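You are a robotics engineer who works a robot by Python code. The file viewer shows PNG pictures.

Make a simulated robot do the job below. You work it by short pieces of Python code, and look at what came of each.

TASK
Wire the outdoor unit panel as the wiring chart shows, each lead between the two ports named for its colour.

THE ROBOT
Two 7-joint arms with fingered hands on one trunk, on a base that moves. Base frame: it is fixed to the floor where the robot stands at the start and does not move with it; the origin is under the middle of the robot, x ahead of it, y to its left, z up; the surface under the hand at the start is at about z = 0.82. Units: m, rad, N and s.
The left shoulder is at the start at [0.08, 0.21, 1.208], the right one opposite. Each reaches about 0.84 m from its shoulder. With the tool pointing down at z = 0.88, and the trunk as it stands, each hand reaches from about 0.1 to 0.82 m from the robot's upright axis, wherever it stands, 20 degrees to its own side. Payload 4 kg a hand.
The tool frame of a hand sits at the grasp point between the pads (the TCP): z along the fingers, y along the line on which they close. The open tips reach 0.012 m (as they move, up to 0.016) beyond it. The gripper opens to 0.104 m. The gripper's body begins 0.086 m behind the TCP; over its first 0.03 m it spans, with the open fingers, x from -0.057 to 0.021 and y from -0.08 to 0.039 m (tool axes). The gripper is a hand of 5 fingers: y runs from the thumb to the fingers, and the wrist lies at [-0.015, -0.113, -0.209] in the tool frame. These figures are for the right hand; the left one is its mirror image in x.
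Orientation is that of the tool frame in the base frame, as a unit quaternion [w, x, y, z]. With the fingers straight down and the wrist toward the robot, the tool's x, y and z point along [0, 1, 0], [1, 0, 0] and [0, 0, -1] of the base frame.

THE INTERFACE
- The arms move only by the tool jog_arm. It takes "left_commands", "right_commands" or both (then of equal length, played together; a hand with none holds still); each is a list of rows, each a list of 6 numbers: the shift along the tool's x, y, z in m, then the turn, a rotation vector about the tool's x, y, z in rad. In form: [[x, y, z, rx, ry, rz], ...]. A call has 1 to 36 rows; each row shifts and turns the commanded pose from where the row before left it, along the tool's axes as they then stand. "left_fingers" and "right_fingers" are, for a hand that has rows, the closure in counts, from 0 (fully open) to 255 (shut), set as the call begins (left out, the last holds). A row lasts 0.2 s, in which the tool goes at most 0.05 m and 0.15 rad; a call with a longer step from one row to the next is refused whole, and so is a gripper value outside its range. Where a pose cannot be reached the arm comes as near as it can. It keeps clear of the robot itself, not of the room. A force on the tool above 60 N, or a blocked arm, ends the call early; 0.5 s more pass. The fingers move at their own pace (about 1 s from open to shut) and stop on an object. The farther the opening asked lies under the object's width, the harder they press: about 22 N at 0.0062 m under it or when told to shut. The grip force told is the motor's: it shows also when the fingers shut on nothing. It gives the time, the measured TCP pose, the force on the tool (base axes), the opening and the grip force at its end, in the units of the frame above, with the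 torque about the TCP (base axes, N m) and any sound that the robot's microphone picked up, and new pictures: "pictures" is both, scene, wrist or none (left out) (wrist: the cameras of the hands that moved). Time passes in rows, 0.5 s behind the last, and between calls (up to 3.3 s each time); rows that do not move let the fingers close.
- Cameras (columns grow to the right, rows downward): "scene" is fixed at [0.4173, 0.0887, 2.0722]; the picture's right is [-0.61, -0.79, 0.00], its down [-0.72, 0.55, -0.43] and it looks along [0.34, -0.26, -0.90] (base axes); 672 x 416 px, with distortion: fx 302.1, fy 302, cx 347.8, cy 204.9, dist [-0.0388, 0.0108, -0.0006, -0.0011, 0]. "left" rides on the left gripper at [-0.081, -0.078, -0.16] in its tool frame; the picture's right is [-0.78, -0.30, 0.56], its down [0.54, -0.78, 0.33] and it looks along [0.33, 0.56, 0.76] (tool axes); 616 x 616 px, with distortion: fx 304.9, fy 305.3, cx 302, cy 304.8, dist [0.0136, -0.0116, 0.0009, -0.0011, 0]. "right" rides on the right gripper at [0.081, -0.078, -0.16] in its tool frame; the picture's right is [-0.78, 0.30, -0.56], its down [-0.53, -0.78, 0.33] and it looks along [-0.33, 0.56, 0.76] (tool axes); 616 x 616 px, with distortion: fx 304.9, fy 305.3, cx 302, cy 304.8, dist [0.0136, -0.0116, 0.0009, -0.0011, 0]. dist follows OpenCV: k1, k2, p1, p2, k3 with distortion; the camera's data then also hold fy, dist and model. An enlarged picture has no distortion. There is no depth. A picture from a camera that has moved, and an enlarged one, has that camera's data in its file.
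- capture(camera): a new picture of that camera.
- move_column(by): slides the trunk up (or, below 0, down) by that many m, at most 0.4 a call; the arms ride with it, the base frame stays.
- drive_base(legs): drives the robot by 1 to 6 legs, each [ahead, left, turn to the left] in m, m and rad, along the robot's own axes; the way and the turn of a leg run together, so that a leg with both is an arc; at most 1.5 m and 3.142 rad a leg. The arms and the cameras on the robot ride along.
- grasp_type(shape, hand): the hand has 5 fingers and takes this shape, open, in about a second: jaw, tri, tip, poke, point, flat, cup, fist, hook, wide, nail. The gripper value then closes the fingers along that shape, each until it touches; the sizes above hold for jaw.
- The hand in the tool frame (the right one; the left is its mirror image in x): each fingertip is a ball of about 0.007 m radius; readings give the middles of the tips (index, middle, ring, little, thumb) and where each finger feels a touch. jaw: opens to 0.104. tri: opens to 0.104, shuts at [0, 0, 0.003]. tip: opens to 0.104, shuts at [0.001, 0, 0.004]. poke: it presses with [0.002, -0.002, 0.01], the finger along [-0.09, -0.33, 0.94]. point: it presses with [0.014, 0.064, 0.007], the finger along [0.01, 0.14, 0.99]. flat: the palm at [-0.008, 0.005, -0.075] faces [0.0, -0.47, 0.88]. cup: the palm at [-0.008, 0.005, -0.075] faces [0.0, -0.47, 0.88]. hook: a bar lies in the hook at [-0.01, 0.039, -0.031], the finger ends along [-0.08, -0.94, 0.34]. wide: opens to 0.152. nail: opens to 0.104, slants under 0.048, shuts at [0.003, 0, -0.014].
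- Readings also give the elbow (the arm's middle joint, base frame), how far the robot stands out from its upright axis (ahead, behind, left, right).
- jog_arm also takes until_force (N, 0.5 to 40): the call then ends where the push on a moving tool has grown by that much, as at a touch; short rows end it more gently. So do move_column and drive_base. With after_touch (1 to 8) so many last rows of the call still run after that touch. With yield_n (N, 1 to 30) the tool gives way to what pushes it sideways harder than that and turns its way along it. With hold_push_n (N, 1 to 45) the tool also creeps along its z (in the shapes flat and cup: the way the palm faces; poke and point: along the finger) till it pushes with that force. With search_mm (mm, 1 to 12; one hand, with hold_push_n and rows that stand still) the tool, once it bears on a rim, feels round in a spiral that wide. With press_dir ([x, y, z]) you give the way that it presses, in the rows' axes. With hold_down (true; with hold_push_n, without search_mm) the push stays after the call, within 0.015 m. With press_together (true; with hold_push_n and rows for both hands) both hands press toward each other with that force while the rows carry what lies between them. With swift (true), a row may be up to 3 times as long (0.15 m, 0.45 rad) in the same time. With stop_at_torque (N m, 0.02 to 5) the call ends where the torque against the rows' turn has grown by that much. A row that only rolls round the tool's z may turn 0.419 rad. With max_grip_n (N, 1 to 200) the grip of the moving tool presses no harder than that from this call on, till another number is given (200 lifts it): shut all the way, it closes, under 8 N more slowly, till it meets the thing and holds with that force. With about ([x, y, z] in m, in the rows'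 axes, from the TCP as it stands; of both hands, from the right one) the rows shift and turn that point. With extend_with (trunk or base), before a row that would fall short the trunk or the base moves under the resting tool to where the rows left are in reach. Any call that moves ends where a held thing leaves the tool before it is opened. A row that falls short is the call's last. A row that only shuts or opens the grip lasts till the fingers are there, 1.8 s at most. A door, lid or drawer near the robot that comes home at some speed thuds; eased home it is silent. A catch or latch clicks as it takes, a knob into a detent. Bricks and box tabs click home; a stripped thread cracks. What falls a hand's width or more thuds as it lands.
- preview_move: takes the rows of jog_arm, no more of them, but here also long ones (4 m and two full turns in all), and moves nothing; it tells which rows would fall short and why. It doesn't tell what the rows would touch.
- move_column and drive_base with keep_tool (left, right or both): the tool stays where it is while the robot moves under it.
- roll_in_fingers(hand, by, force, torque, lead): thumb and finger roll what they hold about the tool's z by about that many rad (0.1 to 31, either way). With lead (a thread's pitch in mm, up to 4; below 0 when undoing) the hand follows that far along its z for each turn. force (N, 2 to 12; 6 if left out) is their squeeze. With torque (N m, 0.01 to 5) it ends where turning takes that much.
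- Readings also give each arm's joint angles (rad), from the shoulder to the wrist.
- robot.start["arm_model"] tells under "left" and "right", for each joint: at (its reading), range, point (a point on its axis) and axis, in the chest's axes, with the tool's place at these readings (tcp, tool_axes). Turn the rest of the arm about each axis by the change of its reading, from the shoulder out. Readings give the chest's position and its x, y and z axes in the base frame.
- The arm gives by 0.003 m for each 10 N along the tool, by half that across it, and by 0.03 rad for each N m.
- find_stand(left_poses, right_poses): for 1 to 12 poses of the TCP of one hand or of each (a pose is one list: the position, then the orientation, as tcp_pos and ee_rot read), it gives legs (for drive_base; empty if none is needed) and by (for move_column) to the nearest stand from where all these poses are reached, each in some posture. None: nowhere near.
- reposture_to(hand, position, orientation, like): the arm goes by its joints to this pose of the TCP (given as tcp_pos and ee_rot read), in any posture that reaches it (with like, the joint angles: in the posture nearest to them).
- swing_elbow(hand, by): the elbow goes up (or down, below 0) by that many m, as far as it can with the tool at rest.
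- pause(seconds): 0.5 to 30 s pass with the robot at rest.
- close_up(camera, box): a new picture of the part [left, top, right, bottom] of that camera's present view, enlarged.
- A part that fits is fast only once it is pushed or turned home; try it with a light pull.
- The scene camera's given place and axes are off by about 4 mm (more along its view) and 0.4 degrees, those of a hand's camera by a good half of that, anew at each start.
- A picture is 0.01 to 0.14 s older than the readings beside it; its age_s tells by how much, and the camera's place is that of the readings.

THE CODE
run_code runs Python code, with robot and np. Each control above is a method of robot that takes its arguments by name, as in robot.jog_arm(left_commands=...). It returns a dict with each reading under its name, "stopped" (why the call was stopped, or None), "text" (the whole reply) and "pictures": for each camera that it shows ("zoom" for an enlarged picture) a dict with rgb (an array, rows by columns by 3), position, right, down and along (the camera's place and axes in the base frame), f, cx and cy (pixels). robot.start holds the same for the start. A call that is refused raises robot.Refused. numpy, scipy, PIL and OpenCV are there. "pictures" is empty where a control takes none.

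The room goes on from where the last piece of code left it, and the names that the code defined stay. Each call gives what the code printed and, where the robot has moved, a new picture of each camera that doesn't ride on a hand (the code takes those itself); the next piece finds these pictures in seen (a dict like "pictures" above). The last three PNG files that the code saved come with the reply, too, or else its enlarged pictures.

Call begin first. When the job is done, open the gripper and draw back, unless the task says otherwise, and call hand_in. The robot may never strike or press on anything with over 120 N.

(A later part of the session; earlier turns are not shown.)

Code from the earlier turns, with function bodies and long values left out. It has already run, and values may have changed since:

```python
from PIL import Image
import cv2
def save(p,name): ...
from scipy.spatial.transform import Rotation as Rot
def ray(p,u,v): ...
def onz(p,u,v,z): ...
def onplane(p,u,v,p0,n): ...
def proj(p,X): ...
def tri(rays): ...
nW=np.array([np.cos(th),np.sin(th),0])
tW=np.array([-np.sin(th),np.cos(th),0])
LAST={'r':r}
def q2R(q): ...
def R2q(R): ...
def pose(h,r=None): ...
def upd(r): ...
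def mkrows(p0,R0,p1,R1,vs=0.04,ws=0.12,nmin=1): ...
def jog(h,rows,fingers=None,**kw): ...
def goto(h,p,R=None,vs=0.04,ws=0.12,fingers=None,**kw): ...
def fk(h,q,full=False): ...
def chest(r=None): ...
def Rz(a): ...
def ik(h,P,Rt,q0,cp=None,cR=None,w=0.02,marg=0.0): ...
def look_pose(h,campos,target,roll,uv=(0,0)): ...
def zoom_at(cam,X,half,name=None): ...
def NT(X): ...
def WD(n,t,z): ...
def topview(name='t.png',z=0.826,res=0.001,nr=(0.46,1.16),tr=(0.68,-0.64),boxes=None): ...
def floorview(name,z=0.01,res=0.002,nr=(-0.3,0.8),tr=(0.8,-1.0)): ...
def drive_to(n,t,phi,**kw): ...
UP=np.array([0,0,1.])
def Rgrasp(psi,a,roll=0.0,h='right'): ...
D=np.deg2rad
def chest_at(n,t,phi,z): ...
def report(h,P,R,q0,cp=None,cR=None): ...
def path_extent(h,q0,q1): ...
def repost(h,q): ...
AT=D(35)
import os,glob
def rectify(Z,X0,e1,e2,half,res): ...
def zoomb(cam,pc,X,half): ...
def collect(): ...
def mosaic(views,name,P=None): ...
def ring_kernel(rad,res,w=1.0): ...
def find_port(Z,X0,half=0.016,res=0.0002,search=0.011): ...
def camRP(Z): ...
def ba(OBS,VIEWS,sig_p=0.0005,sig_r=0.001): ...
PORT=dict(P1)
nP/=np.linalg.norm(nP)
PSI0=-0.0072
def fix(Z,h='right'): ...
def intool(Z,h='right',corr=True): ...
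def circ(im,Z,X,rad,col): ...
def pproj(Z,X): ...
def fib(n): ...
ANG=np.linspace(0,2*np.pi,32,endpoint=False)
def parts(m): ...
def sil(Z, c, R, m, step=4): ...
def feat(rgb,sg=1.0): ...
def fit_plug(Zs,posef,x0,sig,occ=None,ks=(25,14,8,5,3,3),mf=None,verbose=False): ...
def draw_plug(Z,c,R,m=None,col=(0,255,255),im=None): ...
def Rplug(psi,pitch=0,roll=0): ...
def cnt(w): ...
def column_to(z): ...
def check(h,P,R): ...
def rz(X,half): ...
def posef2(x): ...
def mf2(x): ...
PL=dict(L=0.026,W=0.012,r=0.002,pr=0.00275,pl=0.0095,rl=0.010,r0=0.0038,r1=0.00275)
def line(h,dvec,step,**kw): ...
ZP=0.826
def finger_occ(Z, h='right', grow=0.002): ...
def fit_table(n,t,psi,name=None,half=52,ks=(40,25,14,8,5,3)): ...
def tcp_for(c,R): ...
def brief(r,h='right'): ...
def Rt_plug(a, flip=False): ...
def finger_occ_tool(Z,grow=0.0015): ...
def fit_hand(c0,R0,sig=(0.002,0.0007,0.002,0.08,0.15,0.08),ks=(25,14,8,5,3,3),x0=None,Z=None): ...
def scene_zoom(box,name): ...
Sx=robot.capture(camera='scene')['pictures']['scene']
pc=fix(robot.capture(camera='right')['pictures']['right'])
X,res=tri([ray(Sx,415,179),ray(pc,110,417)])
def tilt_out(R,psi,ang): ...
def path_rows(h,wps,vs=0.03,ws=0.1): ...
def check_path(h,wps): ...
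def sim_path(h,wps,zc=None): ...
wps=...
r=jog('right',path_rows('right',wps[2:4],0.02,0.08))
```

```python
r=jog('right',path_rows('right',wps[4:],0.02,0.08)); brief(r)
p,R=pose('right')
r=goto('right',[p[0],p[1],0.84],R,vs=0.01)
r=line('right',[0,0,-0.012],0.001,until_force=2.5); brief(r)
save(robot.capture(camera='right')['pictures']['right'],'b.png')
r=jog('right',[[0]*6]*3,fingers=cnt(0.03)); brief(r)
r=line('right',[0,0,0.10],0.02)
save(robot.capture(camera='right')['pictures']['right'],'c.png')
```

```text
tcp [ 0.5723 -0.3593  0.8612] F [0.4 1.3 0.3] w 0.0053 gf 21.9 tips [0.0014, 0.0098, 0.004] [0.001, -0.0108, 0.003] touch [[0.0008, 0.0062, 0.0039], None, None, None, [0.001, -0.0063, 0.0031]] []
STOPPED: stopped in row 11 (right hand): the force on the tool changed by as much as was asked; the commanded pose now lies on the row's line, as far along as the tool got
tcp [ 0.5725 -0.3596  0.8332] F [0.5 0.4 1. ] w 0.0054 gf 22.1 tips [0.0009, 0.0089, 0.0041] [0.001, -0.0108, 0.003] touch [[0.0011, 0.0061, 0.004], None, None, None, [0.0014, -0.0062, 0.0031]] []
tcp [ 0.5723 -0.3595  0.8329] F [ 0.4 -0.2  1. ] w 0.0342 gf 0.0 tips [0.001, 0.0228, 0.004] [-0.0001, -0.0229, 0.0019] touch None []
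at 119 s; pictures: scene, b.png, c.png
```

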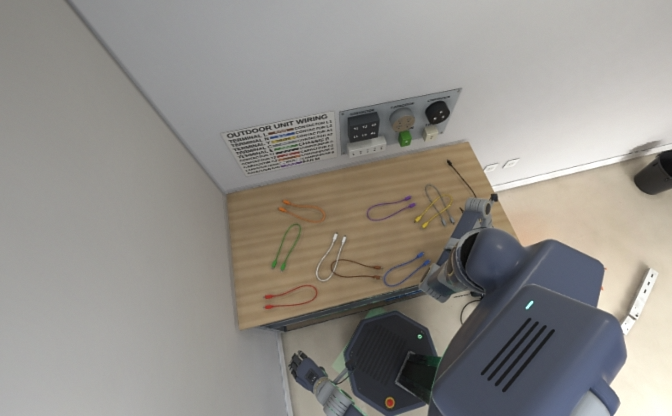

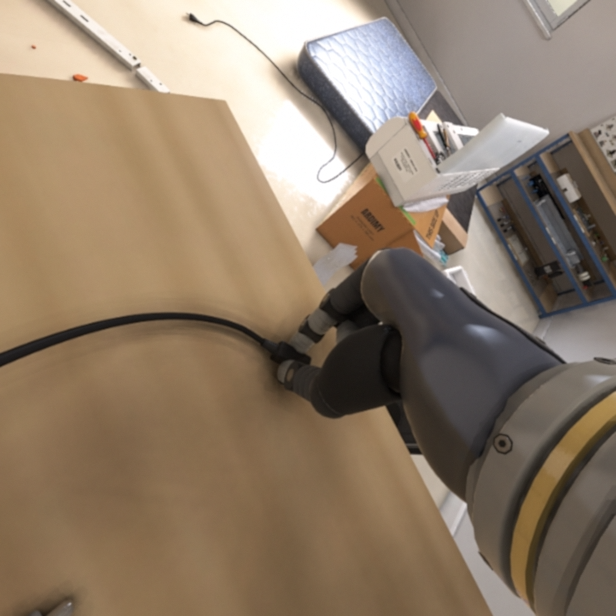

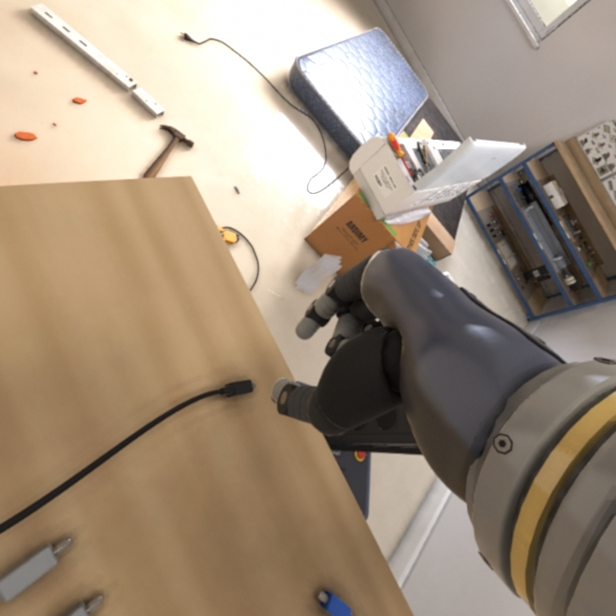

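```python
p,R=pose('right')
wps=[(WD(0.62,-0.3,1.02),Rgrasp(D(-10),D(10))),(WD(0.75,0.0,1.02),Rgrasp(D(70),D(30))),(WD(0.72,0.40,0.93),Rgrasp(D(152),AT))]
sim_path('right',wps,1.32)
r=jog('right',path_rows('right',wps[:1],0.04,0.12))
column_to(1.34)
if check_path('right',wps[1:]):
    r=jog('right',path_rows('right',wps[1:],0.04,0.12),fingers=cnt(0.026)); brief(r); print(r['right_joint angles'],NT(r['right_elbow']))
T=topview('t.png')
save(robot.capture(camera='right')['pictures']['right'],'c.png')
```

```text
[ 1.21  0.    0.24  2.25 -0.5  -1.75  0.93] 0.0 0.0 [ 0.41 -0.04  1.02] [ 0.59 -0.18  1.22]
[ 0.92 -0.2  -0.03  2.28  0.24 -1.31  0.46] 0.0 0.0 [ 0.35 -0.05  1.03] [ 0.6  -0.07  1.19]
[ 0.19  0.63 -0.18  0.97  0.87 -1.15 -0.29] 0.0 0.0 [0.57 0.03 1.07] [0.78 0.24 1.09]
tcp [0.7176 0.4008 0.9277] F [ 1.1  0.  -0.1] w 0.0243 gf 0.1 tips [0.0, 0.0199, 0.0041] [0.0003, -0.0204, 0.0029] touch None []
[0.251, 0.618, -0.305, 0.935, 0.944, -1.091, -0.305] [0.5713 0.0256 1.0841]
at 128 s; pictures: scene, t.png, c.png
```

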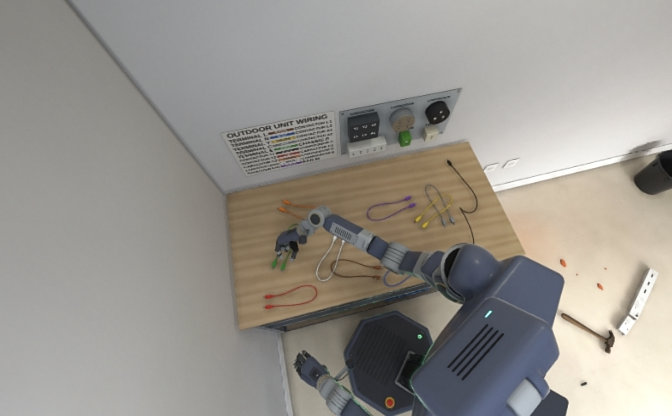

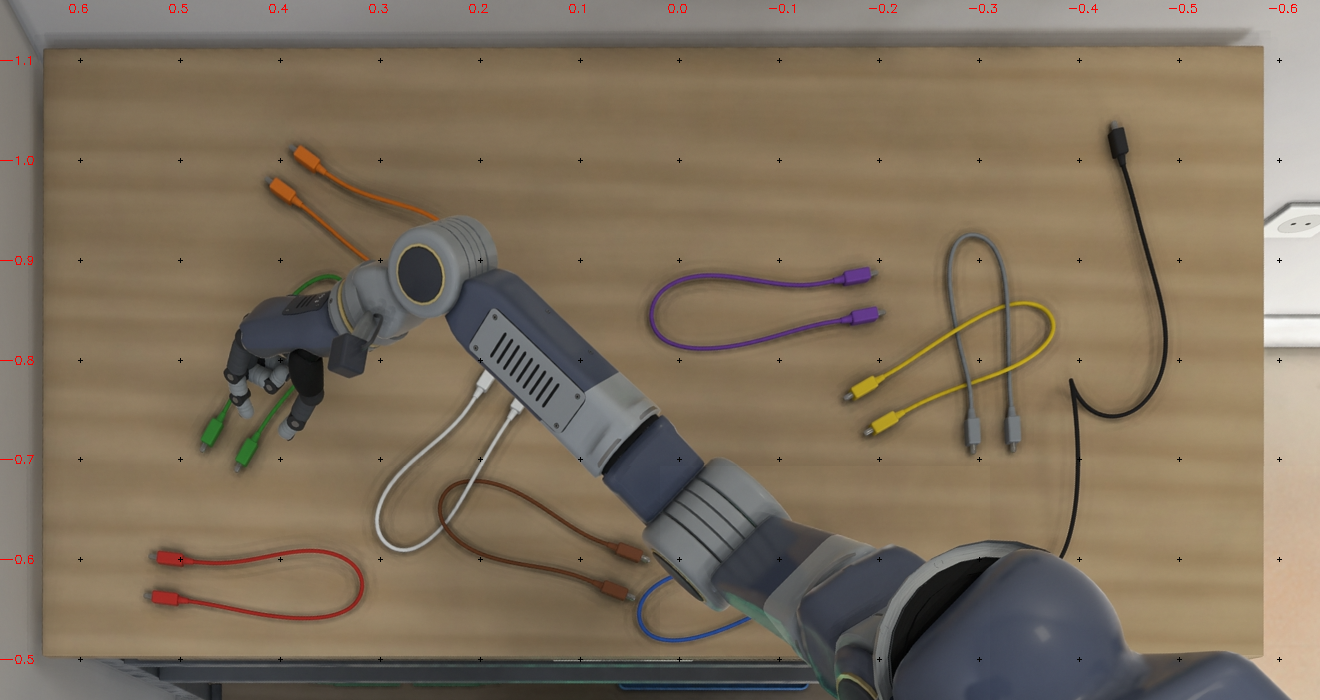

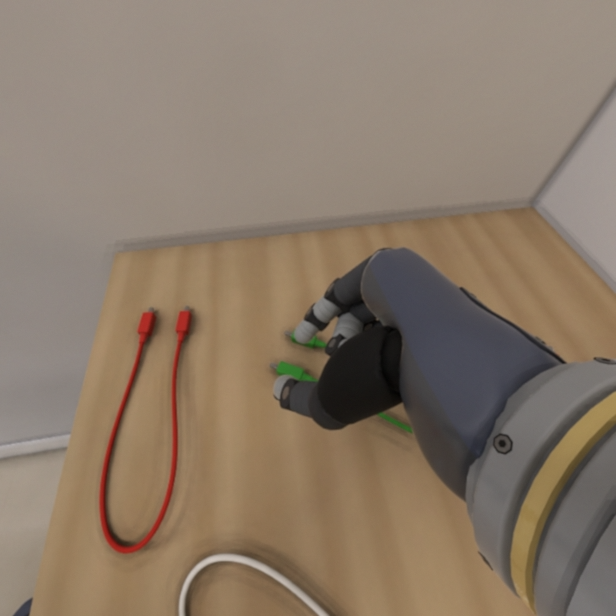

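```python
column_to(1.28)
def hover(n,t,psi,a=None,flip=False,hgt=0.04,back=0.015):
    a=AT if a is None else a
    Rg=Rgrasp(psi+(np.pi if flip else 0),a); d=np.cos(psi)*nW+np.sin(psi)*tW
    P=tcp_for(WD(n,t,ZP+hgt)-d*back*(-1 if flip else 1),Rg)
    if not check('right',P,Rg): raise RuntimeError('out of reach')
    return goto('right',P,Rg,fingers=cnt(0.026))
r=hover(0.729,0.472,D(150)); print(r['right_joint angles'])
x,qq,im=fit_table(0.729,0.472,D(150),'a.png')
```

```text
[0.105, 0.852, -0.262, 0.545, 1.005, -0.929, -0.363]
fit n,t,psi [0.7344 0.4699] 149.8 q 0.9
at 131 s; pictures: scene, a.png
```

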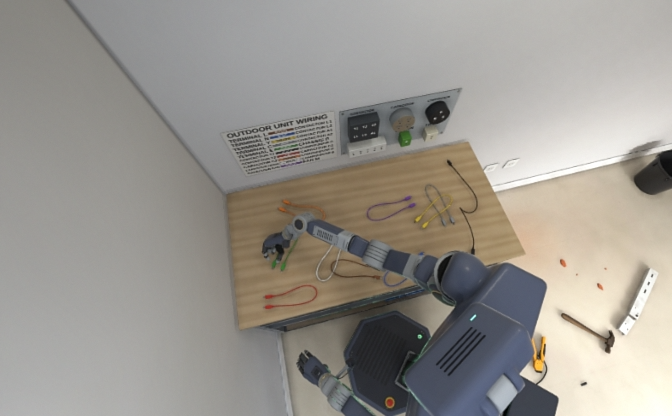

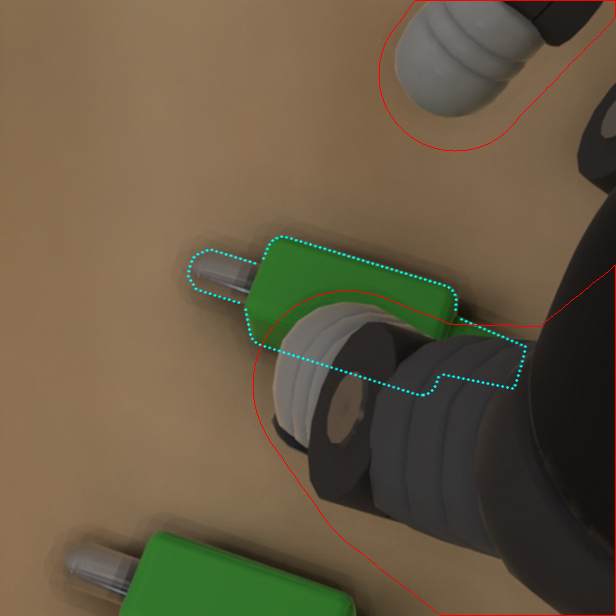

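```python
def grasp(x,a=None,flip=False,rear=0.001,lift=0.03):
    a=AT if a is None else a
    psi=x[2]; Rg=Rgrasp(psi+(np.pi if flip else 0),a); d=np.cos(psi)*nW+np.sin(psi)*tW
    c=WD(x[0],x[1],0)-d*rear
    goto('right',tcp_for(c+[0,0,0.850],Rg),Rg,vs=0.01)
    r=goto('right',tcp_for(c+[0,0,0.833],Rg),Rg,vs=0.006); brief(r)
    r=line('right',[0,0,-0.010],0.001,until_force=2.5); brief(r)
    Z1=rz(pose('right')[0],52)
    pf=lambda y:(WD(y[0],y[1],ZP),Rplug(y[2]))
    y,qq=fit_plug([Z1],pf,x,[0.003,0.003,0.1],occ=[finger_occ(Z1)],ks=(20,12,8,5,3))
    p,R=pose('right'); cn=R.T@(pf(y)[0]-p); Rn=R.T@pf(y)[1]
    print('plug in tool before closing',cn*1000,'dpsi',np.rad2deg(y[2]-psi).round(1),'q',round(qq,2))
    im1=draw_plug(Z1,*pf(y))
    if pose('right')[0][2]>0.836: print('stopped high'); save(im1,'a.png'); return None
    r=jog('right',[[0]*6]*5,fingers=255); brief(r)
    r=line('right',[0,0,lift],0.008); brief(r)
    cn[1]=0.0005; Rn=Rt_plug(a,flip)
    G,im2,_=fit_hand(cn,Rn)
    save(np.hstack([im1,im2]),'a.png')
    print('centre in tool',G[0]*1000)
    return G
r=upd(robot.move_column(by=-0.04,keep_tool='right'))
G=grasp(x)
```

```text
tcp [0.7374 0.468  0.8367] F [-0.6 -0.3 -1.1] w 0.0243 gf 0.0 tips [0.0, 0.0199, 0.0041] [0.0003, -0.0204, 0.0029] touch None []
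STOPPED: stopped in row 7 (right hand): the force on the tool changed by as much as was asked; the commanded pose now lies on the row's line, as far along as the tool got
tcp [0.7369 0.4681 0.8322] F [ 0.1 -0.8  0. ] w 0.0259 gf 0.1 tips [0.0, 0.0199, 0.0041] [0.0003, -0.0204, 0.0029] touch None []
plug in tool before closing [-1.6864  2.0185  6.4085] dpsi -0.1 q 0.85
tcp [0.7369 0.4681 0.8322] F [-0.8 -0.4  0.3] w 0.0086 gf 9.6 tips [0.0006, 0.0096, 0.0048] [0.0012, -0.011, 0.0032] touch [[0.0005, 0.0058, 0.004], None, None, None, [0.0011, -0.0061, 0.003]] []
tcp [0.7375 0.4669 0.8633] F [-0.8 -0.   0.1] w 0.0086 gf 10.0 tips [0.0006, 0.0096, 0.0048] [0.0012, -0.011, 0.0032] touch [[0.0005, 0.007, 0.0041], None, None, None, [0.002, -0.0056, 0.003]] []
in hand: shift mm [ 1.  -0.8 -0.6] roll,pitch(down+),yaw deg [1.4 0.2 0.4] q 0.97
centre in tool [-1.2274  1.2819  7.4186]
at 140 s; pictures: scene, a.png
```

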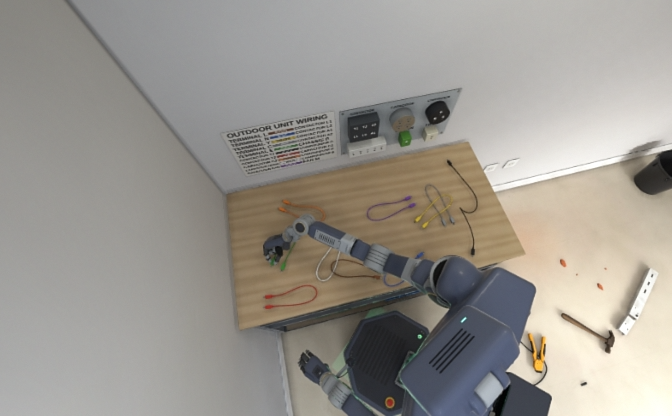

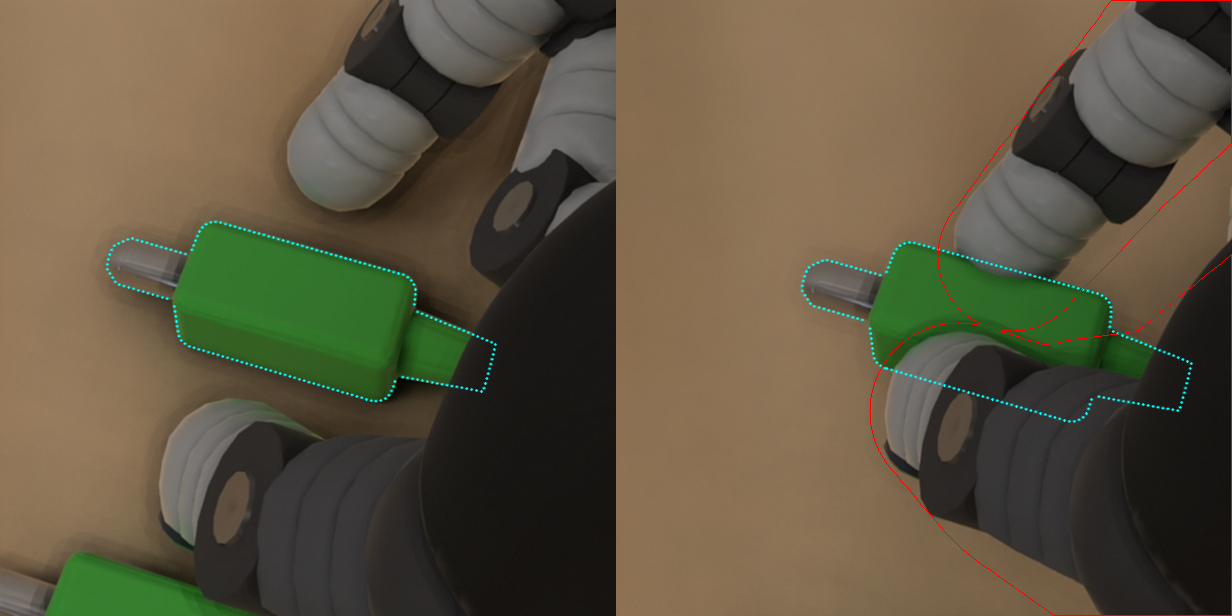

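```python
r=jog('right',[[0]*6]*4,fingers=255); brief(r)
p,R=pose('right')
r=goto('right',WD(0.76,0.42,1.05),R,vs=0.02); brief(r)
column_to(1.40)
r=goto('right',WD(0.78,0.38,1.26),Rgrasp(D(140),AT),vs=0.02); brief(r)
G2,im2,_=fit_hand(*G)
save(im2,'a.png')
scene_zoom([220,130,400,300],'b.png')
save(robot.capture(camera='right')['pictures']['right'],'c.png')
```

```text
tcp [0.7373 0.467  0.8632] F [-1.2 -0.3 -0.2] w 0.0085 gf 10.3 tips [0.0006, 0.0096, 0.0048] [0.0012, -0.011, 0.0032] touch [[0.0006, 0.006, 0.0043], None, None, None, [0.0018, -0.0056, 0.0031]] []
tcp [0.7598 0.4205 1.0504] F [0.3 0.1 0.4] w 0.0094 gf 9.7 tips [0.0006, 0.0096, 0.0048] [0.0001, -0.0108, 0.0018] touch [[0.0011, 0.006, 0.0036], None, None, None, [0.0006, -0.0062, 0.0026]] []
tcp [0.78   0.3803 1.2618] F [-0.1  0.2 -0.4] w 0.0094 gf 10.0 tips [0.0006, 0.0096, 0.0048] [0.0001, -0.0108, 0.0018] touch [[0.0008, 0.0067, 0.0037], None, None, None, [-0.0003, -0.0061, 0.0025]] []
in hand: shift mm [-0.1 -0.1 -0.1] roll,pitch(down+),yaw deg [-0.6 -3.3  1.5] q 1.0
at 148 s; pictures: scene, a.png, b.png, c.png
```

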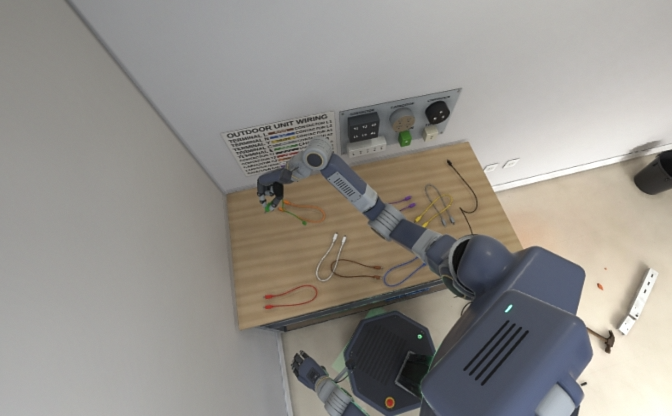

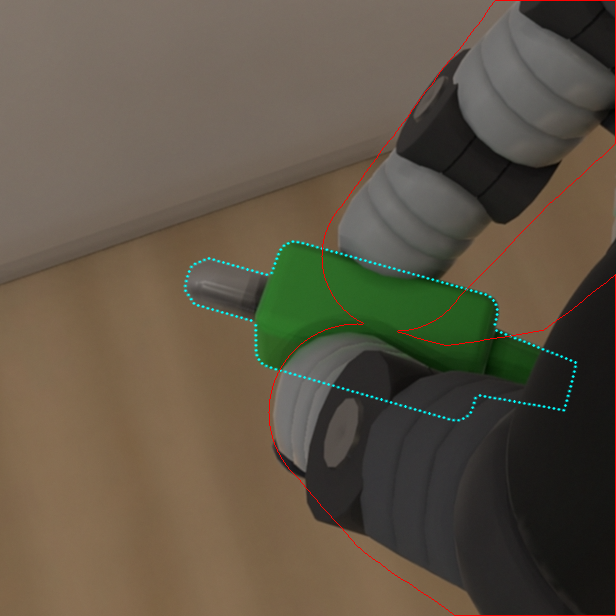

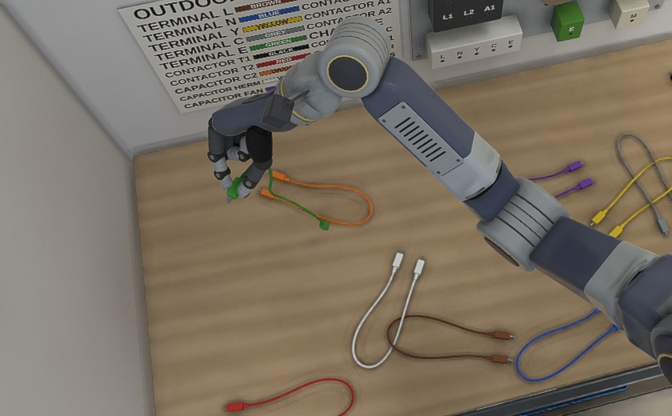

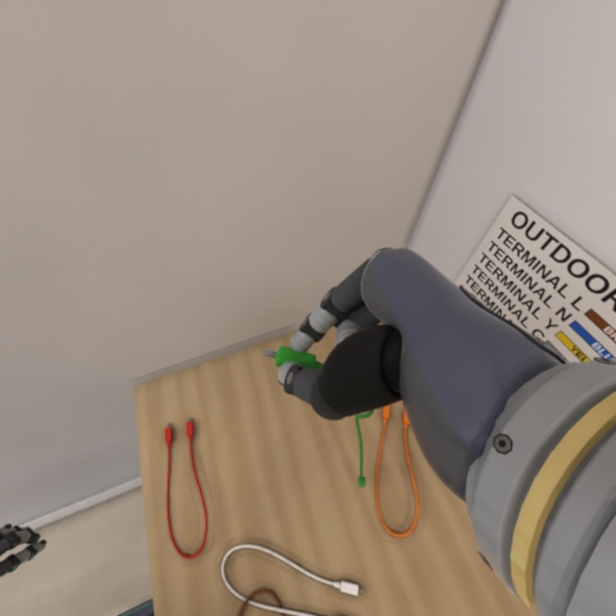

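```python
TIPD=PL['L']/2+PL['pl']
def ins_pose(G,port,gap,dt=0,dz=0,roll=0.0):
    # tool pose that puts the pin tip `gap` before the port, axis along the panel normal
    c,Rp=G
    R=Rgrasp(PSI0,AT,roll); ax=R@Rp[:,0]; v=np.cross(ax,nP); s=np.linalg.norm(v)
    if s>1e-9: R=Rot.from_rotvec(v/s*np.arctan2(s,ax@nP)).as_matrix()@R
    tip=c+Rp[:,0]*TIPD
    return PORT[port]-nP*gap+tW*dt+UP*dz-R@tip,R
G=G2
Pi,Ri=ins_pose(G,'E',0.05)
wps=[(WD(0.93,0.18,1.26),Rgrasp(D(70),AT)),(WD(0.99,0.10,1.24),Rgrasp(D(20),AT)),(WD(1.0,0.03,1.16),Rgrasp(D(10),AT)),(WD(1.0,-0.12,1.04),Rgrasp(D(0),AT)),(Pi,Ri)]
sim_path('right',wps[:3]); sim_path('right',wps[3:],1.25)
if check_path('right',wps[:3]):
    r=jog('right',path_rows('right',wps[:2],0.015,0.07)); upd(robot.pause(seconds=3))
    r=jog('right',path_rows('right',wps[2:3],0.015,0.07)); brief(r); print(r['right_joint angles'])
scene_zoom([280,90,480,260],'b.png')
save(robot.capture(camera='right')['pictures']['right'],'c.png')
```

```text
[ 0.53  0.81 -0.18  1.65  0.02 -1.61  1.02] 0.0 0.0 [ 0.63 -0.    1.18] [0.78 0.09 1.42]
[ 0.46  0.93 -0.27  1.32 -0.54 -1.77  1.73] 0.0 0.0 [0.65 0.02 1.21] [0.83 0.16 1.4 ]
[ 0.55  0.78 -0.25  1.27 -0.61 -1.65  1.88] 0.0 0.0 [ 0.62 -0.01  1.17] [0.85 0.12 1.32]
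[ 0.83  0.79 -0.24  1.36 -0.57 -1.66  1.75] 0.0 0.0 [ 0.63 -0.07  1.03] [ 0.87 -0.01  1.2 ]
[ 0.98  0.76 -0.19  1.16 -0.54 -1.42  1.73] 0.0 0.0 [ 0.62 -0.09  1.02] [ 0.9  -0.09  1.14]
tcp [0.9966 0.0278 1.1588] F [0.5 0.  0.6] w 0.0081 gf 9.7 tips [0.0023, 0.009, 0.0036] [0.0009, -0.0134, 0.0023] touch [[0.0023, 0.0041, 0.0045], None, None, None, [0.0015, -0.0075, 0.0023]] []
[0.555, 0.764, -0.255, 1.297, -0.613, -1.658, 1.883]
at 163 s; pictures: scene, b.png, c.png
```

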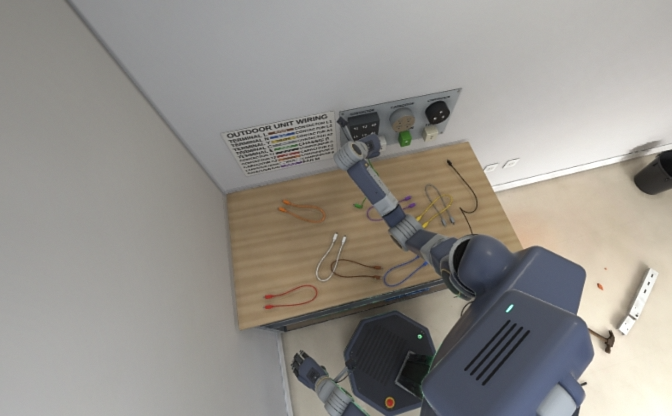

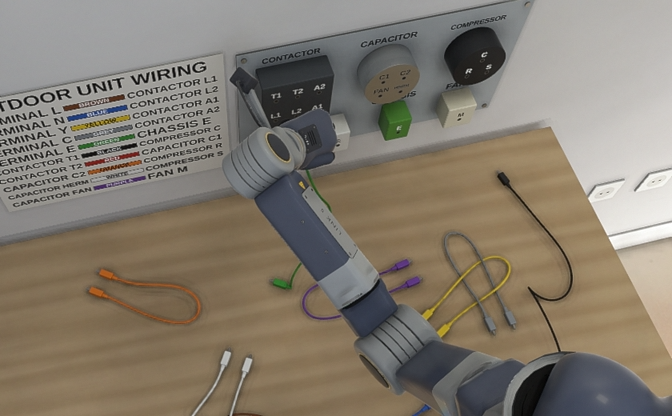

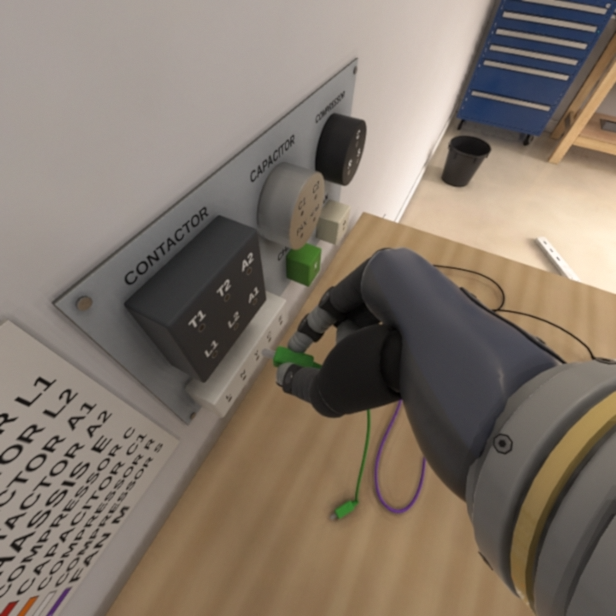

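```python
r=jog('right',path_rows('right',wps[3:4],0.02,0.07))
r=upd(robot.move_column(by=-0.16,keep_tool='right')); print(r['stopped'],r['chest position'])
Pi,Ri=ins_pose(G,'E',0.025)
r=goto('right',Pi,Ri,vs=0.015); brief(r); print(r['right_joint angles'])
G3,im2,Zt=fit_hand(*G)
def draw_port(im,Z,X,col=(255,0,255)):
    pts=X+0.004*(np.cos(ANG)[:,None]*tW+np.sin(ANG)[:,None]*UP)
    uv,_=pproj(Z,pts)
    for u in uv: cv2.circle(im,(int(u[0]*16),int(u[1]*16)),12,col,-1,cv2.LINE_AA,4)
    return im
def port_view(port,G,box=(215,290,325,400)):
    Zr=robot.close_up(camera='right',box=list(box))['pictures']['zoom']; Z=fix(Zr)
    im=draw_port(Z['rgb'].copy(),Z,PORT[port]); draw_plug(intool(Zr),*G,im=im)
    return im,Zr
im3,Zr=port_view('E',G3)
save(np.hstack([im2,im3]),'a.png')
scene_zoom([340,100,480,230],'b.png')
save(robot.capture(camera='right')['pictures']['right'],'c.png')
```

```text
None [0.2255, -0.056, 1.24]
tcp [ 1.0404 -0.2096  0.9657] F [-0.3 -0.3 -0.6] w 0.009 gf 9.8 tips [0.001, 0.0098, 0.0024] [0.0012, -0.0119, 0.0023] touch [[0.0009, 0.0052, 0.0034], None, None, None, [0.0009, -0.0069, 0.0028]] []
[0.923, 0.838, -0.103, 1.052, -0.579, -1.372, 1.719]
in hand: shift mm [ 0.5  0.3 -0.3] roll,pitch(down+),yaw deg [-2.6 -1.7 -1.9] q 1.0
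at 172 s; pictures: scene, a.png, b.png, c.png
```

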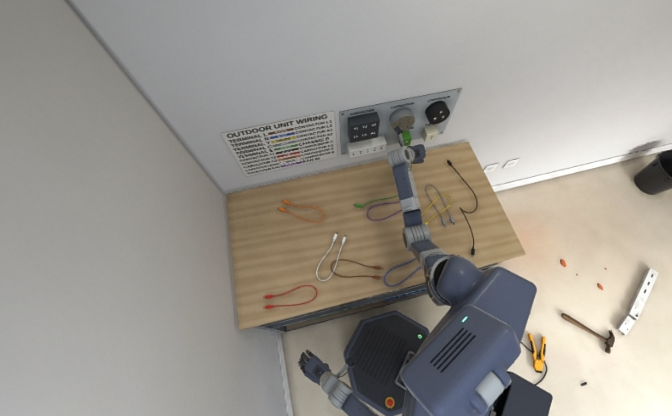

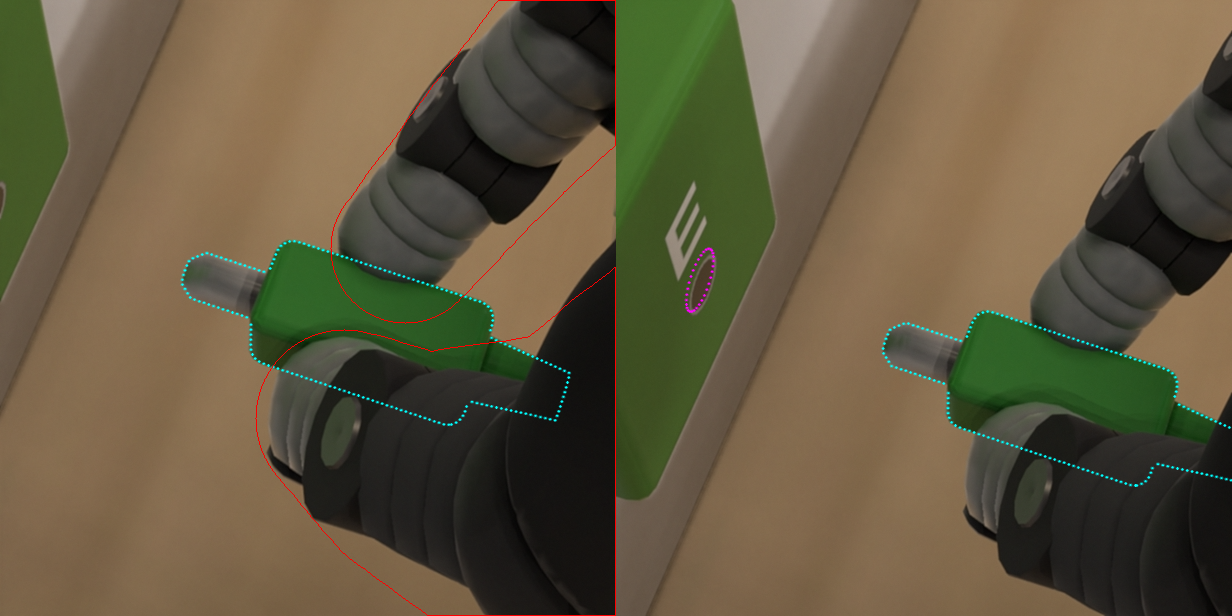

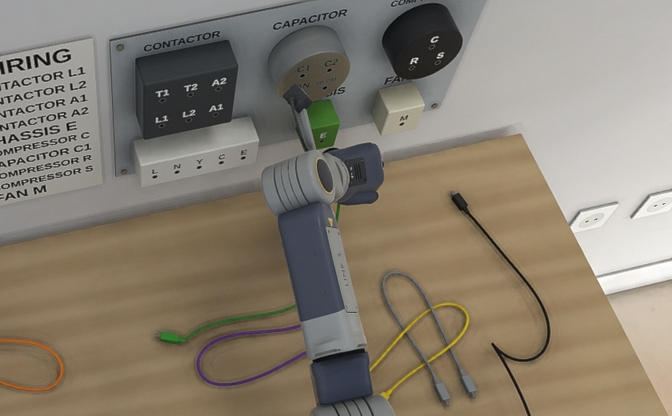

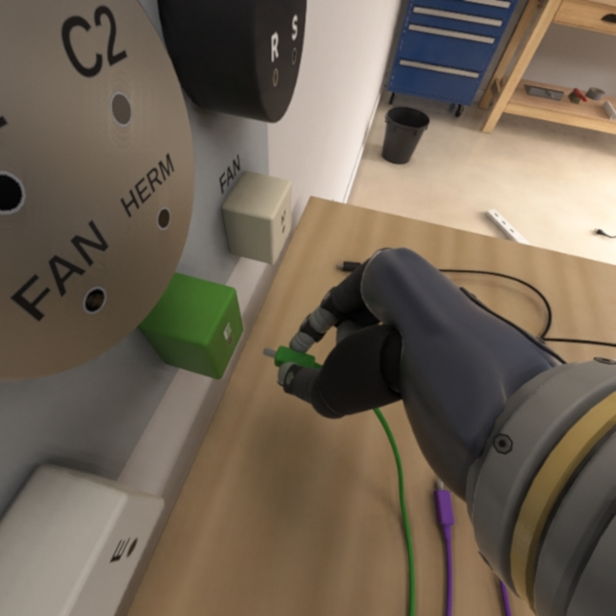

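```python
G=G3
def tip_rel(G,port):
    p,R=pose('right'); tip=p+R@(G[0]+G[1][:,0]*TIPD); d=tip-PORT[port]
    return np.array([d@nP,d@tW,d[2]])*1000
Pi,Ri=ins_pose(G,'E',0.005)
r=goto('right',Pi,Ri,vs=0.008); print(tip_rel(G,'E').round(1))
im1,_=port_view('E',G,(232,305,336,409))
r=line('right',nP*0.016,0.001,until_force=3); brief(r); print(tip_rel(G,'E').round(1))
im2,_=port_view('E',G,(232,305,336,409))
save(np.hstack([im1,im2]),'a.png')
print(r['text'].split('\n')[-2:])
```

```text
[-3.6  1.3  0.4]
STOPPED: stopped in row 9 (right hand): the force on the tool changed by as much as was asked; the commanded pose now lies on the row's line, as far along as the tool got
tcp [ 1.0665 -0.2094  0.9674] F [-1.2 -0.3 -0.2] w 0.0093 gf 14.4 tips [0.0071, 0.0102, 0.0036] [-0.0013, -0.0105, 0.0012] touch [[0.0051, 0.0064, 0.0035], None, None, None, [-0.0004, -0.0045, 0.0033]] []
[ 1.9  0.5 -0.6]
['chest axes: [[0.9262, 0.377, -0.0011], [-0.377, 0.9262, 0.0011], [0.0014, -0.0006, 1.0]]', "stopped in row 9 (right hand): the force on the tool changed by as much as was asked; the commanded pose now lies on the row's line, as far along as the tool got"]
at 175 s; pictures: scene, a.png
```

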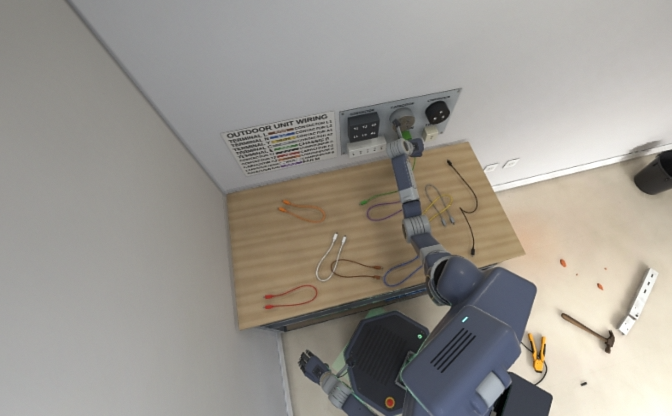

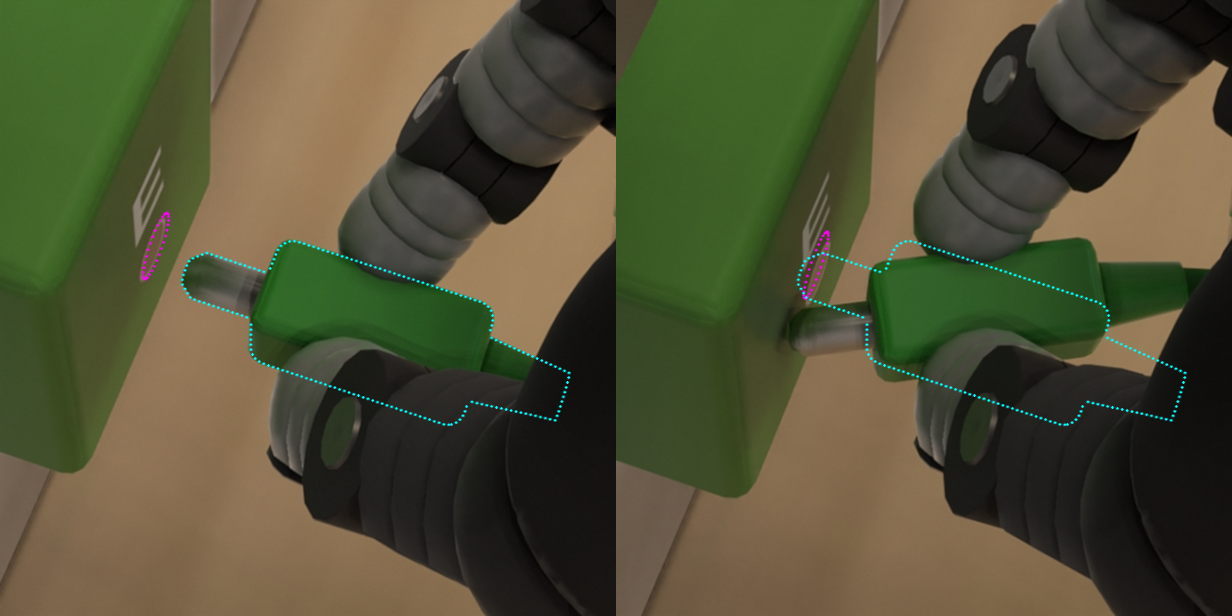

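```python
r=line('right',-nP*0.02,0.004); brief(r)
best=None
for yw in (0,0.15,0.3,0.45):
    g,im,Zt=fit_hand(*G,sig=(0.003,0.001,0.002,0.15,0.2,0.5),x0=np.array([0,0,0,0,0,yw]),ks=(30,20,12,8,5,3))
    save(im,'y%d.png'%int(yw*100))
ims=[np.array(Image.open('y%d.png'%k)) for k in (0,30)]
save(np.hstack(ims),'a.png')
for f in glob.glob('y*.png'): os.remove(f)
```

```text
tcp [ 1.0462 -0.2094  0.9688] F [0.6 0.1 0. ] w 0.0081 gf 9.5 tips [0.0007, 0.01, 0.0042] [0.0032, -0.0112, 0.003] touch [[0.001, 0.006, 0.004], None, None, None, [0.0023, -0.0054, 0.0029]] []
in hand: shift mm [0.5 0.  0.7] roll,pitch(down+),yaw deg [ 7.   3.2 -6.4] q 1.0
in hand: shift mm [0.5 0.  0.7] roll,pitch(down+),yaw deg [ 7.1  3.2 -6.4] q 1.0
in hand: shift mm [2.2 0.4 9.7] roll,pitch(down+),yaw deg [ 8.1 52.8 -3.9] q 0.32
in hand: shift mm [ 0.9 -0.2  0.2] roll,pitch(down+),yaw deg [ 25.8 -21.1  30.1] q 0.24
at 178 s; pictures: scene, a.png
```

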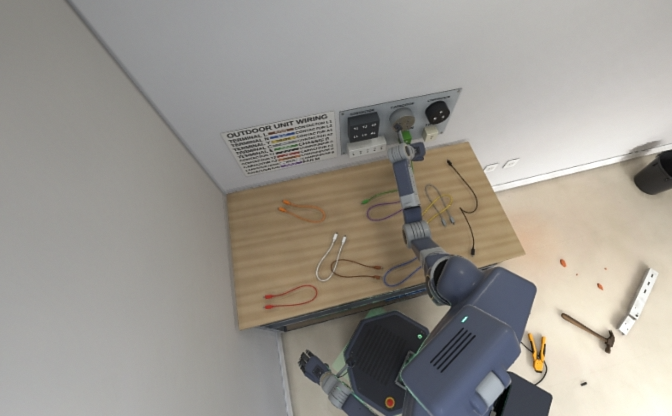

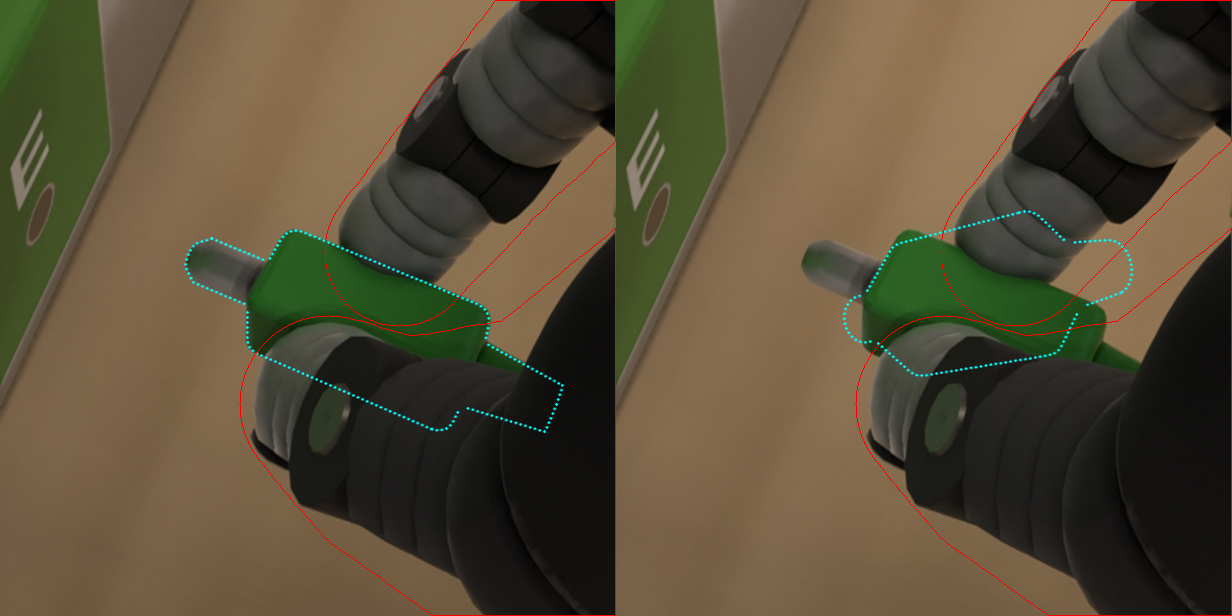

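```python
G=fit_hand(*G,sig=(0.003,0.001,0.002,0.15,0.2,0.5),Z=Zt)[0]
tgt=WD(1.09,-0.15,1.0)
q0=np.array([0.3,1.0,0,0.8,0,-0.5,0])
for cam in [WD(0.72,0.42,0.98),WD(0.76,0.32,0.98)]:
  for uv in [(0.35,-0.1),(0.1,-0.45),(0.45,0.3)]:
    for roll in (-1.0,-0.5,0,0.5,1.0):
        P,R=look_pose('left',cam,tgt,roll,uv)
        o=report('left',P,R,q0)
        if o[1]<0.002: print(NT(cam),uv,roll,'tcp',NT(P).round(2),o[0].round(2),o[3],o[4])
```

```text
in hand: shift mm [0.5 0.1 0.7] roll,pitch(down+),yaw deg [ 6.9  3.3 -6.4] q 1.0
at 178 s; pictures: none, as the robot has not moved
```

```python
for cam in [WD(0.72,0.42,1.0),WD(0.76,0.32,1.0),WD(0.66,0.42,1.0)]:
  for uv in [(0.35,-0.1),(0.1,-0.45),(0.45,0.3)]:
    for roll in np.arange(-3,3.1,0.6):
        P,R=look_pose('left',cam,tgt,roll,uv)
        best=None
        for q7 in (-2,0,2):
            q0=np.array([-0.6,1.0,0,0.6,0,0,q7])
            o=report('left',P,R,q0)
            if best is None or o[1]<best[1]: best=o
            if o[1]<0.002: break
        o=best
        if o[1]<0.002: print(NT(cam),uv,round(roll,1),'tcp',NT(P).round(2),o[0].round(2),o[3],o[4])
```

```text
[0.72 0.42 1.  ] (0.35, -0.1) -3.0 tcp [0.76 0.23 1.04] [-0.11  1.04 -1.1   0.67 -0.73  1.12 -1.24] [0.32 0.41 1.08] [0.62 0.42 1.05]
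[0.72 0.42 1.  ] (0.35, -0.1) -2.4 tcp [0.75 0.23 1.  ] [-0.17  0.93 -0.97  0.57 -0.83  1.09 -1.95] [0.31 0.39 1.05] [0.61 0.42 0.99]
[0.72 0.42 1.  ] (0.35, -0.1) 2.4 tcp [0.81 0.27 1.08] [-0.39  1.31 -0.81  0.03 -0.78  1.48 -0.47] [0.39 0.37 1.15] [0.67 0.46 1.09]
[0.72 0.42 1.  ] (0.35, -0.1) 3.0 tcp [0.78 0.24 1.06] [-0.14  1.1  -1.09  0.6  -0.7   1.18 -0.95] [0.33 0.41 1.1 ] [0.63 0.43 1.07]
[0.72 0.42 1.  ] (0.1, -0.45) -3.0 tcp [0.78 0.27 1.11] [-0.16  0.94 -0.85  0.69 -0.57  1.03 -1.33] [0.31 0.39 1.05] [0.61 0.42 1.03]
[0.72 0.42 1.  ] (0.1, -0.45) -2.4 tcp [0.74 0.24 1.07] [-0.26  0.9  -0.7   0.48 -0.65  1.32 -2.04] [0.32 0.36 1.04] [0.61 0.42 0.97]
[0.72 0.42 1.  ] (0.1, -0.45) 2.4 tcp [0.86 0.32 1.09] [-0.29  1.21 -0.89  0.31 -0.6   1.   -0.38] [0.37 0.39 1.12] [0.66 0.45 1.09]
[0.72 0.42 1.  ] (0.1, -0.45) 3.0 tcp [0.81 0.29 1.11] [-0.15  1.02 -0.93  0.66 -0.52  0.95 -1.02] [0.32 0.4  1.07] [0.62 0.42 1.06]
[0.72 0.42 1.  ] (0.45, 0.3) -3.0 tcp [0.76 0.23 0.97] [-0.1   1.15 -1.38  0.69 -0.86  1.01 -1.12] [0.33 0.43 1.11] [0.63 0.41 1.06]
[0.72 0.42 1.  ] (0.45, 0.3) -2.4 tcp [0.78 0.25 0.94] [-0.13  1.   -1.26  0.65 -0.93  0.73 -1.78] [0.32 0.41 1.07] [0.61 0.4  1.  ]
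[0.72 0.42 1.  ] (0.45, 0.3) -1.8 tcp [0.82 0.27 0.92] [-0.43  1.02 -0.72  0.09 -0.73  0.83 -2.9 ] [0.36 0.34 1.07] [0.62 0.41 0.94]
[0.72 0.42 1.  ] (0.45, 0.3) 3.0 tcp [0.75 0.23 0.99] [-0.16  1.19 -1.3   0.59 -0.86  1.22 -0.88] [0.35 0.42 1.12] [0.64 0.42 1.08]
[0.76 0.32 1.  ] (0.35, -0.1) -3.0 tcp [0.81 0.14 1.04] [-0.37  1.07 -1.06  0.57 -0.7   0.91 -1.26] [0.36 0.36 1.09] [0.66 0.32 1.05]
[0.76 0.32 1.  ] (0.35, -0.1) -2.4 tcp [0.8  0.13 1.  ] [-0.46  0.98 -0.9   0.45 -0.76  0.9  -2.  ] [0.36 0.33 1.06] [0.65 0.31 0.99]
[0.76 0.32 1.  ] (0.35, -0.1) 3.0 tcp [0.82 0.15 1.06] [-0.4   1.13 -1.04  0.5  -0.67  0.99 -0.96] [0.37 0.36 1.1 ] [0.67 0.33 1.07]
[0.76 0.32 1.  ] (0.1, -0.45) -3.0 tcp [0.83 0.17 1.11] [-0.44  0.97 -0.77  0.58 -0.5   0.85 -1.46] [0.35 0.34 1.06] [0.65 0.31 1.03]
[0.76 0.32 1.  ] (0.1, -0.45) -2.4 tcp [0.78 0.14 1.07] [-0.55  0.96 -0.62  0.33 -0.57  1.17 -2.17] [0.36 0.31 1.06] [0.65 0.31 0.97]
[0.76 0.32 1.  ] (0.1, -0.45) 2.4 tcp [0.91 0.23 1.09] [-0.55  1.26 -0.77  0.15 -0.61  0.85 -0.47] [0.4  0.32 1.14] [0.7  0.35 1.09]
[0.76 0.32 1.  ] (0.1, -0.45) 3.0 tcp [0.86 0.19 1.11] [-0.42  1.05 -0.85  0.56 -0.46  0.77 -1.13] [0.36 0.35 1.08] [0.66 0.32 1.06]
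[0.76 0.32 1.  ] (0.45, 0.3) -3.0 tcp [0.81 0.13 0.97] [-0.39  1.17 -1.33  0.56 -0.87  0.85 -1.04] [0.38 0.37 1.12] [0.67 0.31 1.06]
[0.76 0.32 1.  ] (0.45, 0.3) -2.4 tcp [0.83 0.15 0.94] [-0.43  1.04 -1.21  0.49 -0.89  0.56 -1.73] [0.37 0.35 1.08] [0.65 0.29 1.  ]
[0.76 0.32 1.  ] (0.45, 0.3) 3.0 tcp [0.8  0.13 0.99] [-0.44  1.21 -1.23  0.44 -0.88  1.06 -0.82] [0.39 0.35 1.13] [0.68 0.32 1.08]
[0.66 0.42 1.  ] (0.35, -0.1) -3.0 tcp [0.72 0.24 1.04] [ 0.17  1.02 -1.42  1.05 -0.58  0.88 -1.22] [0.26 0.46 1.08] [0.56 0.42 1.05]
[0.66 0.42 1.  ] (0.35, -0.1) -2.4 tcp [0.7  0.23 1.  ] [ 0.09  0.78 -1.11  0.97 -0.93  0.93 -1.82] [0.25 0.41 1.02] [0.55 0.41 0.99]
[0.66 0.42 1.  ] (0.35, -0.1) -1.8 tcp [0.72 0.24 0.96] [-0.11  0.76 -0.84  0.64 -0.91  1.03 -2.64] [0.28 0.38 1.01] [0.57 0.42 0.94]
[0.66 0.42 1.  ] (0.35, -0.1) 1.8 tcp [0.8  0.3  1.07] [-0.37  1.27  0.54  0.1   1.09 -1.52 -3.  ] [0.39 0.35 1.13] [0.65 0.49 1.09]
[0.66 0.42 1.  ] (0.35, -0.1) 2.4 tcp [0.76 0.27 1.08] [-0.06  1.05 -0.92  0.74 -0.84  1.21 -0.24] [0.31 0.42 1.08] [0.61 0.46 1.09]
[0.66 0.42 1.  ] (0.35, -0.1) 3.0 tcp [0.73 0.25 1.06] [ 0.15  1.09 -1.41  1.01 -0.52  0.93 -0.93] [0.27 0.46 1.1 ] [0.57 0.43 1.07]
[0.66 0.42 1.  ] (0.1, -0.45) -3.0 tcp [0.73 0.28 1.11] [ 0.1   0.81 -1.06  1.06 -0.55  0.84 -1.3 ] [0.25 0.41 1.03] [0.55 0.41 1.03]
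[0.66 0.42 1.  ] (0.1, -0.45) -2.4 tcp [0.69 0.24 1.07] [-0.05  0.67 -0.76  0.9  -0.76  1.16 -1.93] [0.25 0.37 1.  ] [0.55 0.41 0.97]
[0.66 0.42 1.  ] (0.1, -0.45) -1.8 tcp [0.67 0.23 1.01] [-0.21  0.8  -0.7   0.48 -0.76  1.45 -2.69] [0.3  0.36 1.02] [0.58 0.43 0.93]
[0.66 0.42 1.  ] (0.1, -0.45) 1.8 tcp [0.84 0.36 1.04] [-0.46  1.17  0.6   0.36  0.93 -1.21 -2.79] [0.39 0.32 1.11] [0.64 0.48 1.09]
[0.66 0.42 1.  ] (0.1, -0.45) 2.4 tcp [0.81 0.33 1.09] [-0.03  1.   -0.92  0.85 -0.82  0.78 -0.16] [0.3  0.42 1.07] [0.6  0.45 1.09]
[0.66 0.42 1.  ] (0.1, -0.45) 3.0 tcp [0.76 0.29 1.11] [ 0.13  0.94 -1.21  1.05 -0.38  0.72 -1.04] [0.26 0.44 1.06] [0.56 0.42 1.06]
[0.66 0.42 1.  ] (0.45, 0.3) -3.0 tcp [0.71 0.23 0.97] [ 0.14  1.15 -1.59  1.07 -0.84  0.8  -0.99] [0.28 0.47 1.12] [0.57 0.4  1.06]
[0.66 0.42 1.  ] (0.45, 0.3) -2.4 tcp [0.73 0.25 0.94] [ 0.13  0.92 -1.44  1.02 -1.08  0.56 -1.57] [0.26 0.44 1.06] [0.55 0.39 1.  ]
[0.66 0.42 1.  ] (0.45, 0.3) -1.8 tcp [0.77 0.28 0.92] [-0.11  0.74 -0.89  0.71 -0.96  0.59 -2.62] [0.27 0.37 1.01] [0.57 0.4  0.94]
[0.66 0.42 1.  ] (0.45, 0.3) 2.4 tcp [0.72 0.24 1.04] [-0.1   1.14 -1.06  0.66 -0.91  1.47 -0.27] [0.33 0.43 1.11] [0.63 0.45 1.1 ]
[0.66 0.42 1.  ] (0.45, 0.3) 3.0 tcp [0.71 0.23 0.99] [ 0.1   1.26 -1.67  1.   -0.6   0.94 -0.84] [0.3  0.48 1.15] [0.58 0.41 1.08]
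at 178 s; pictures: none, as the robot has not moved
```

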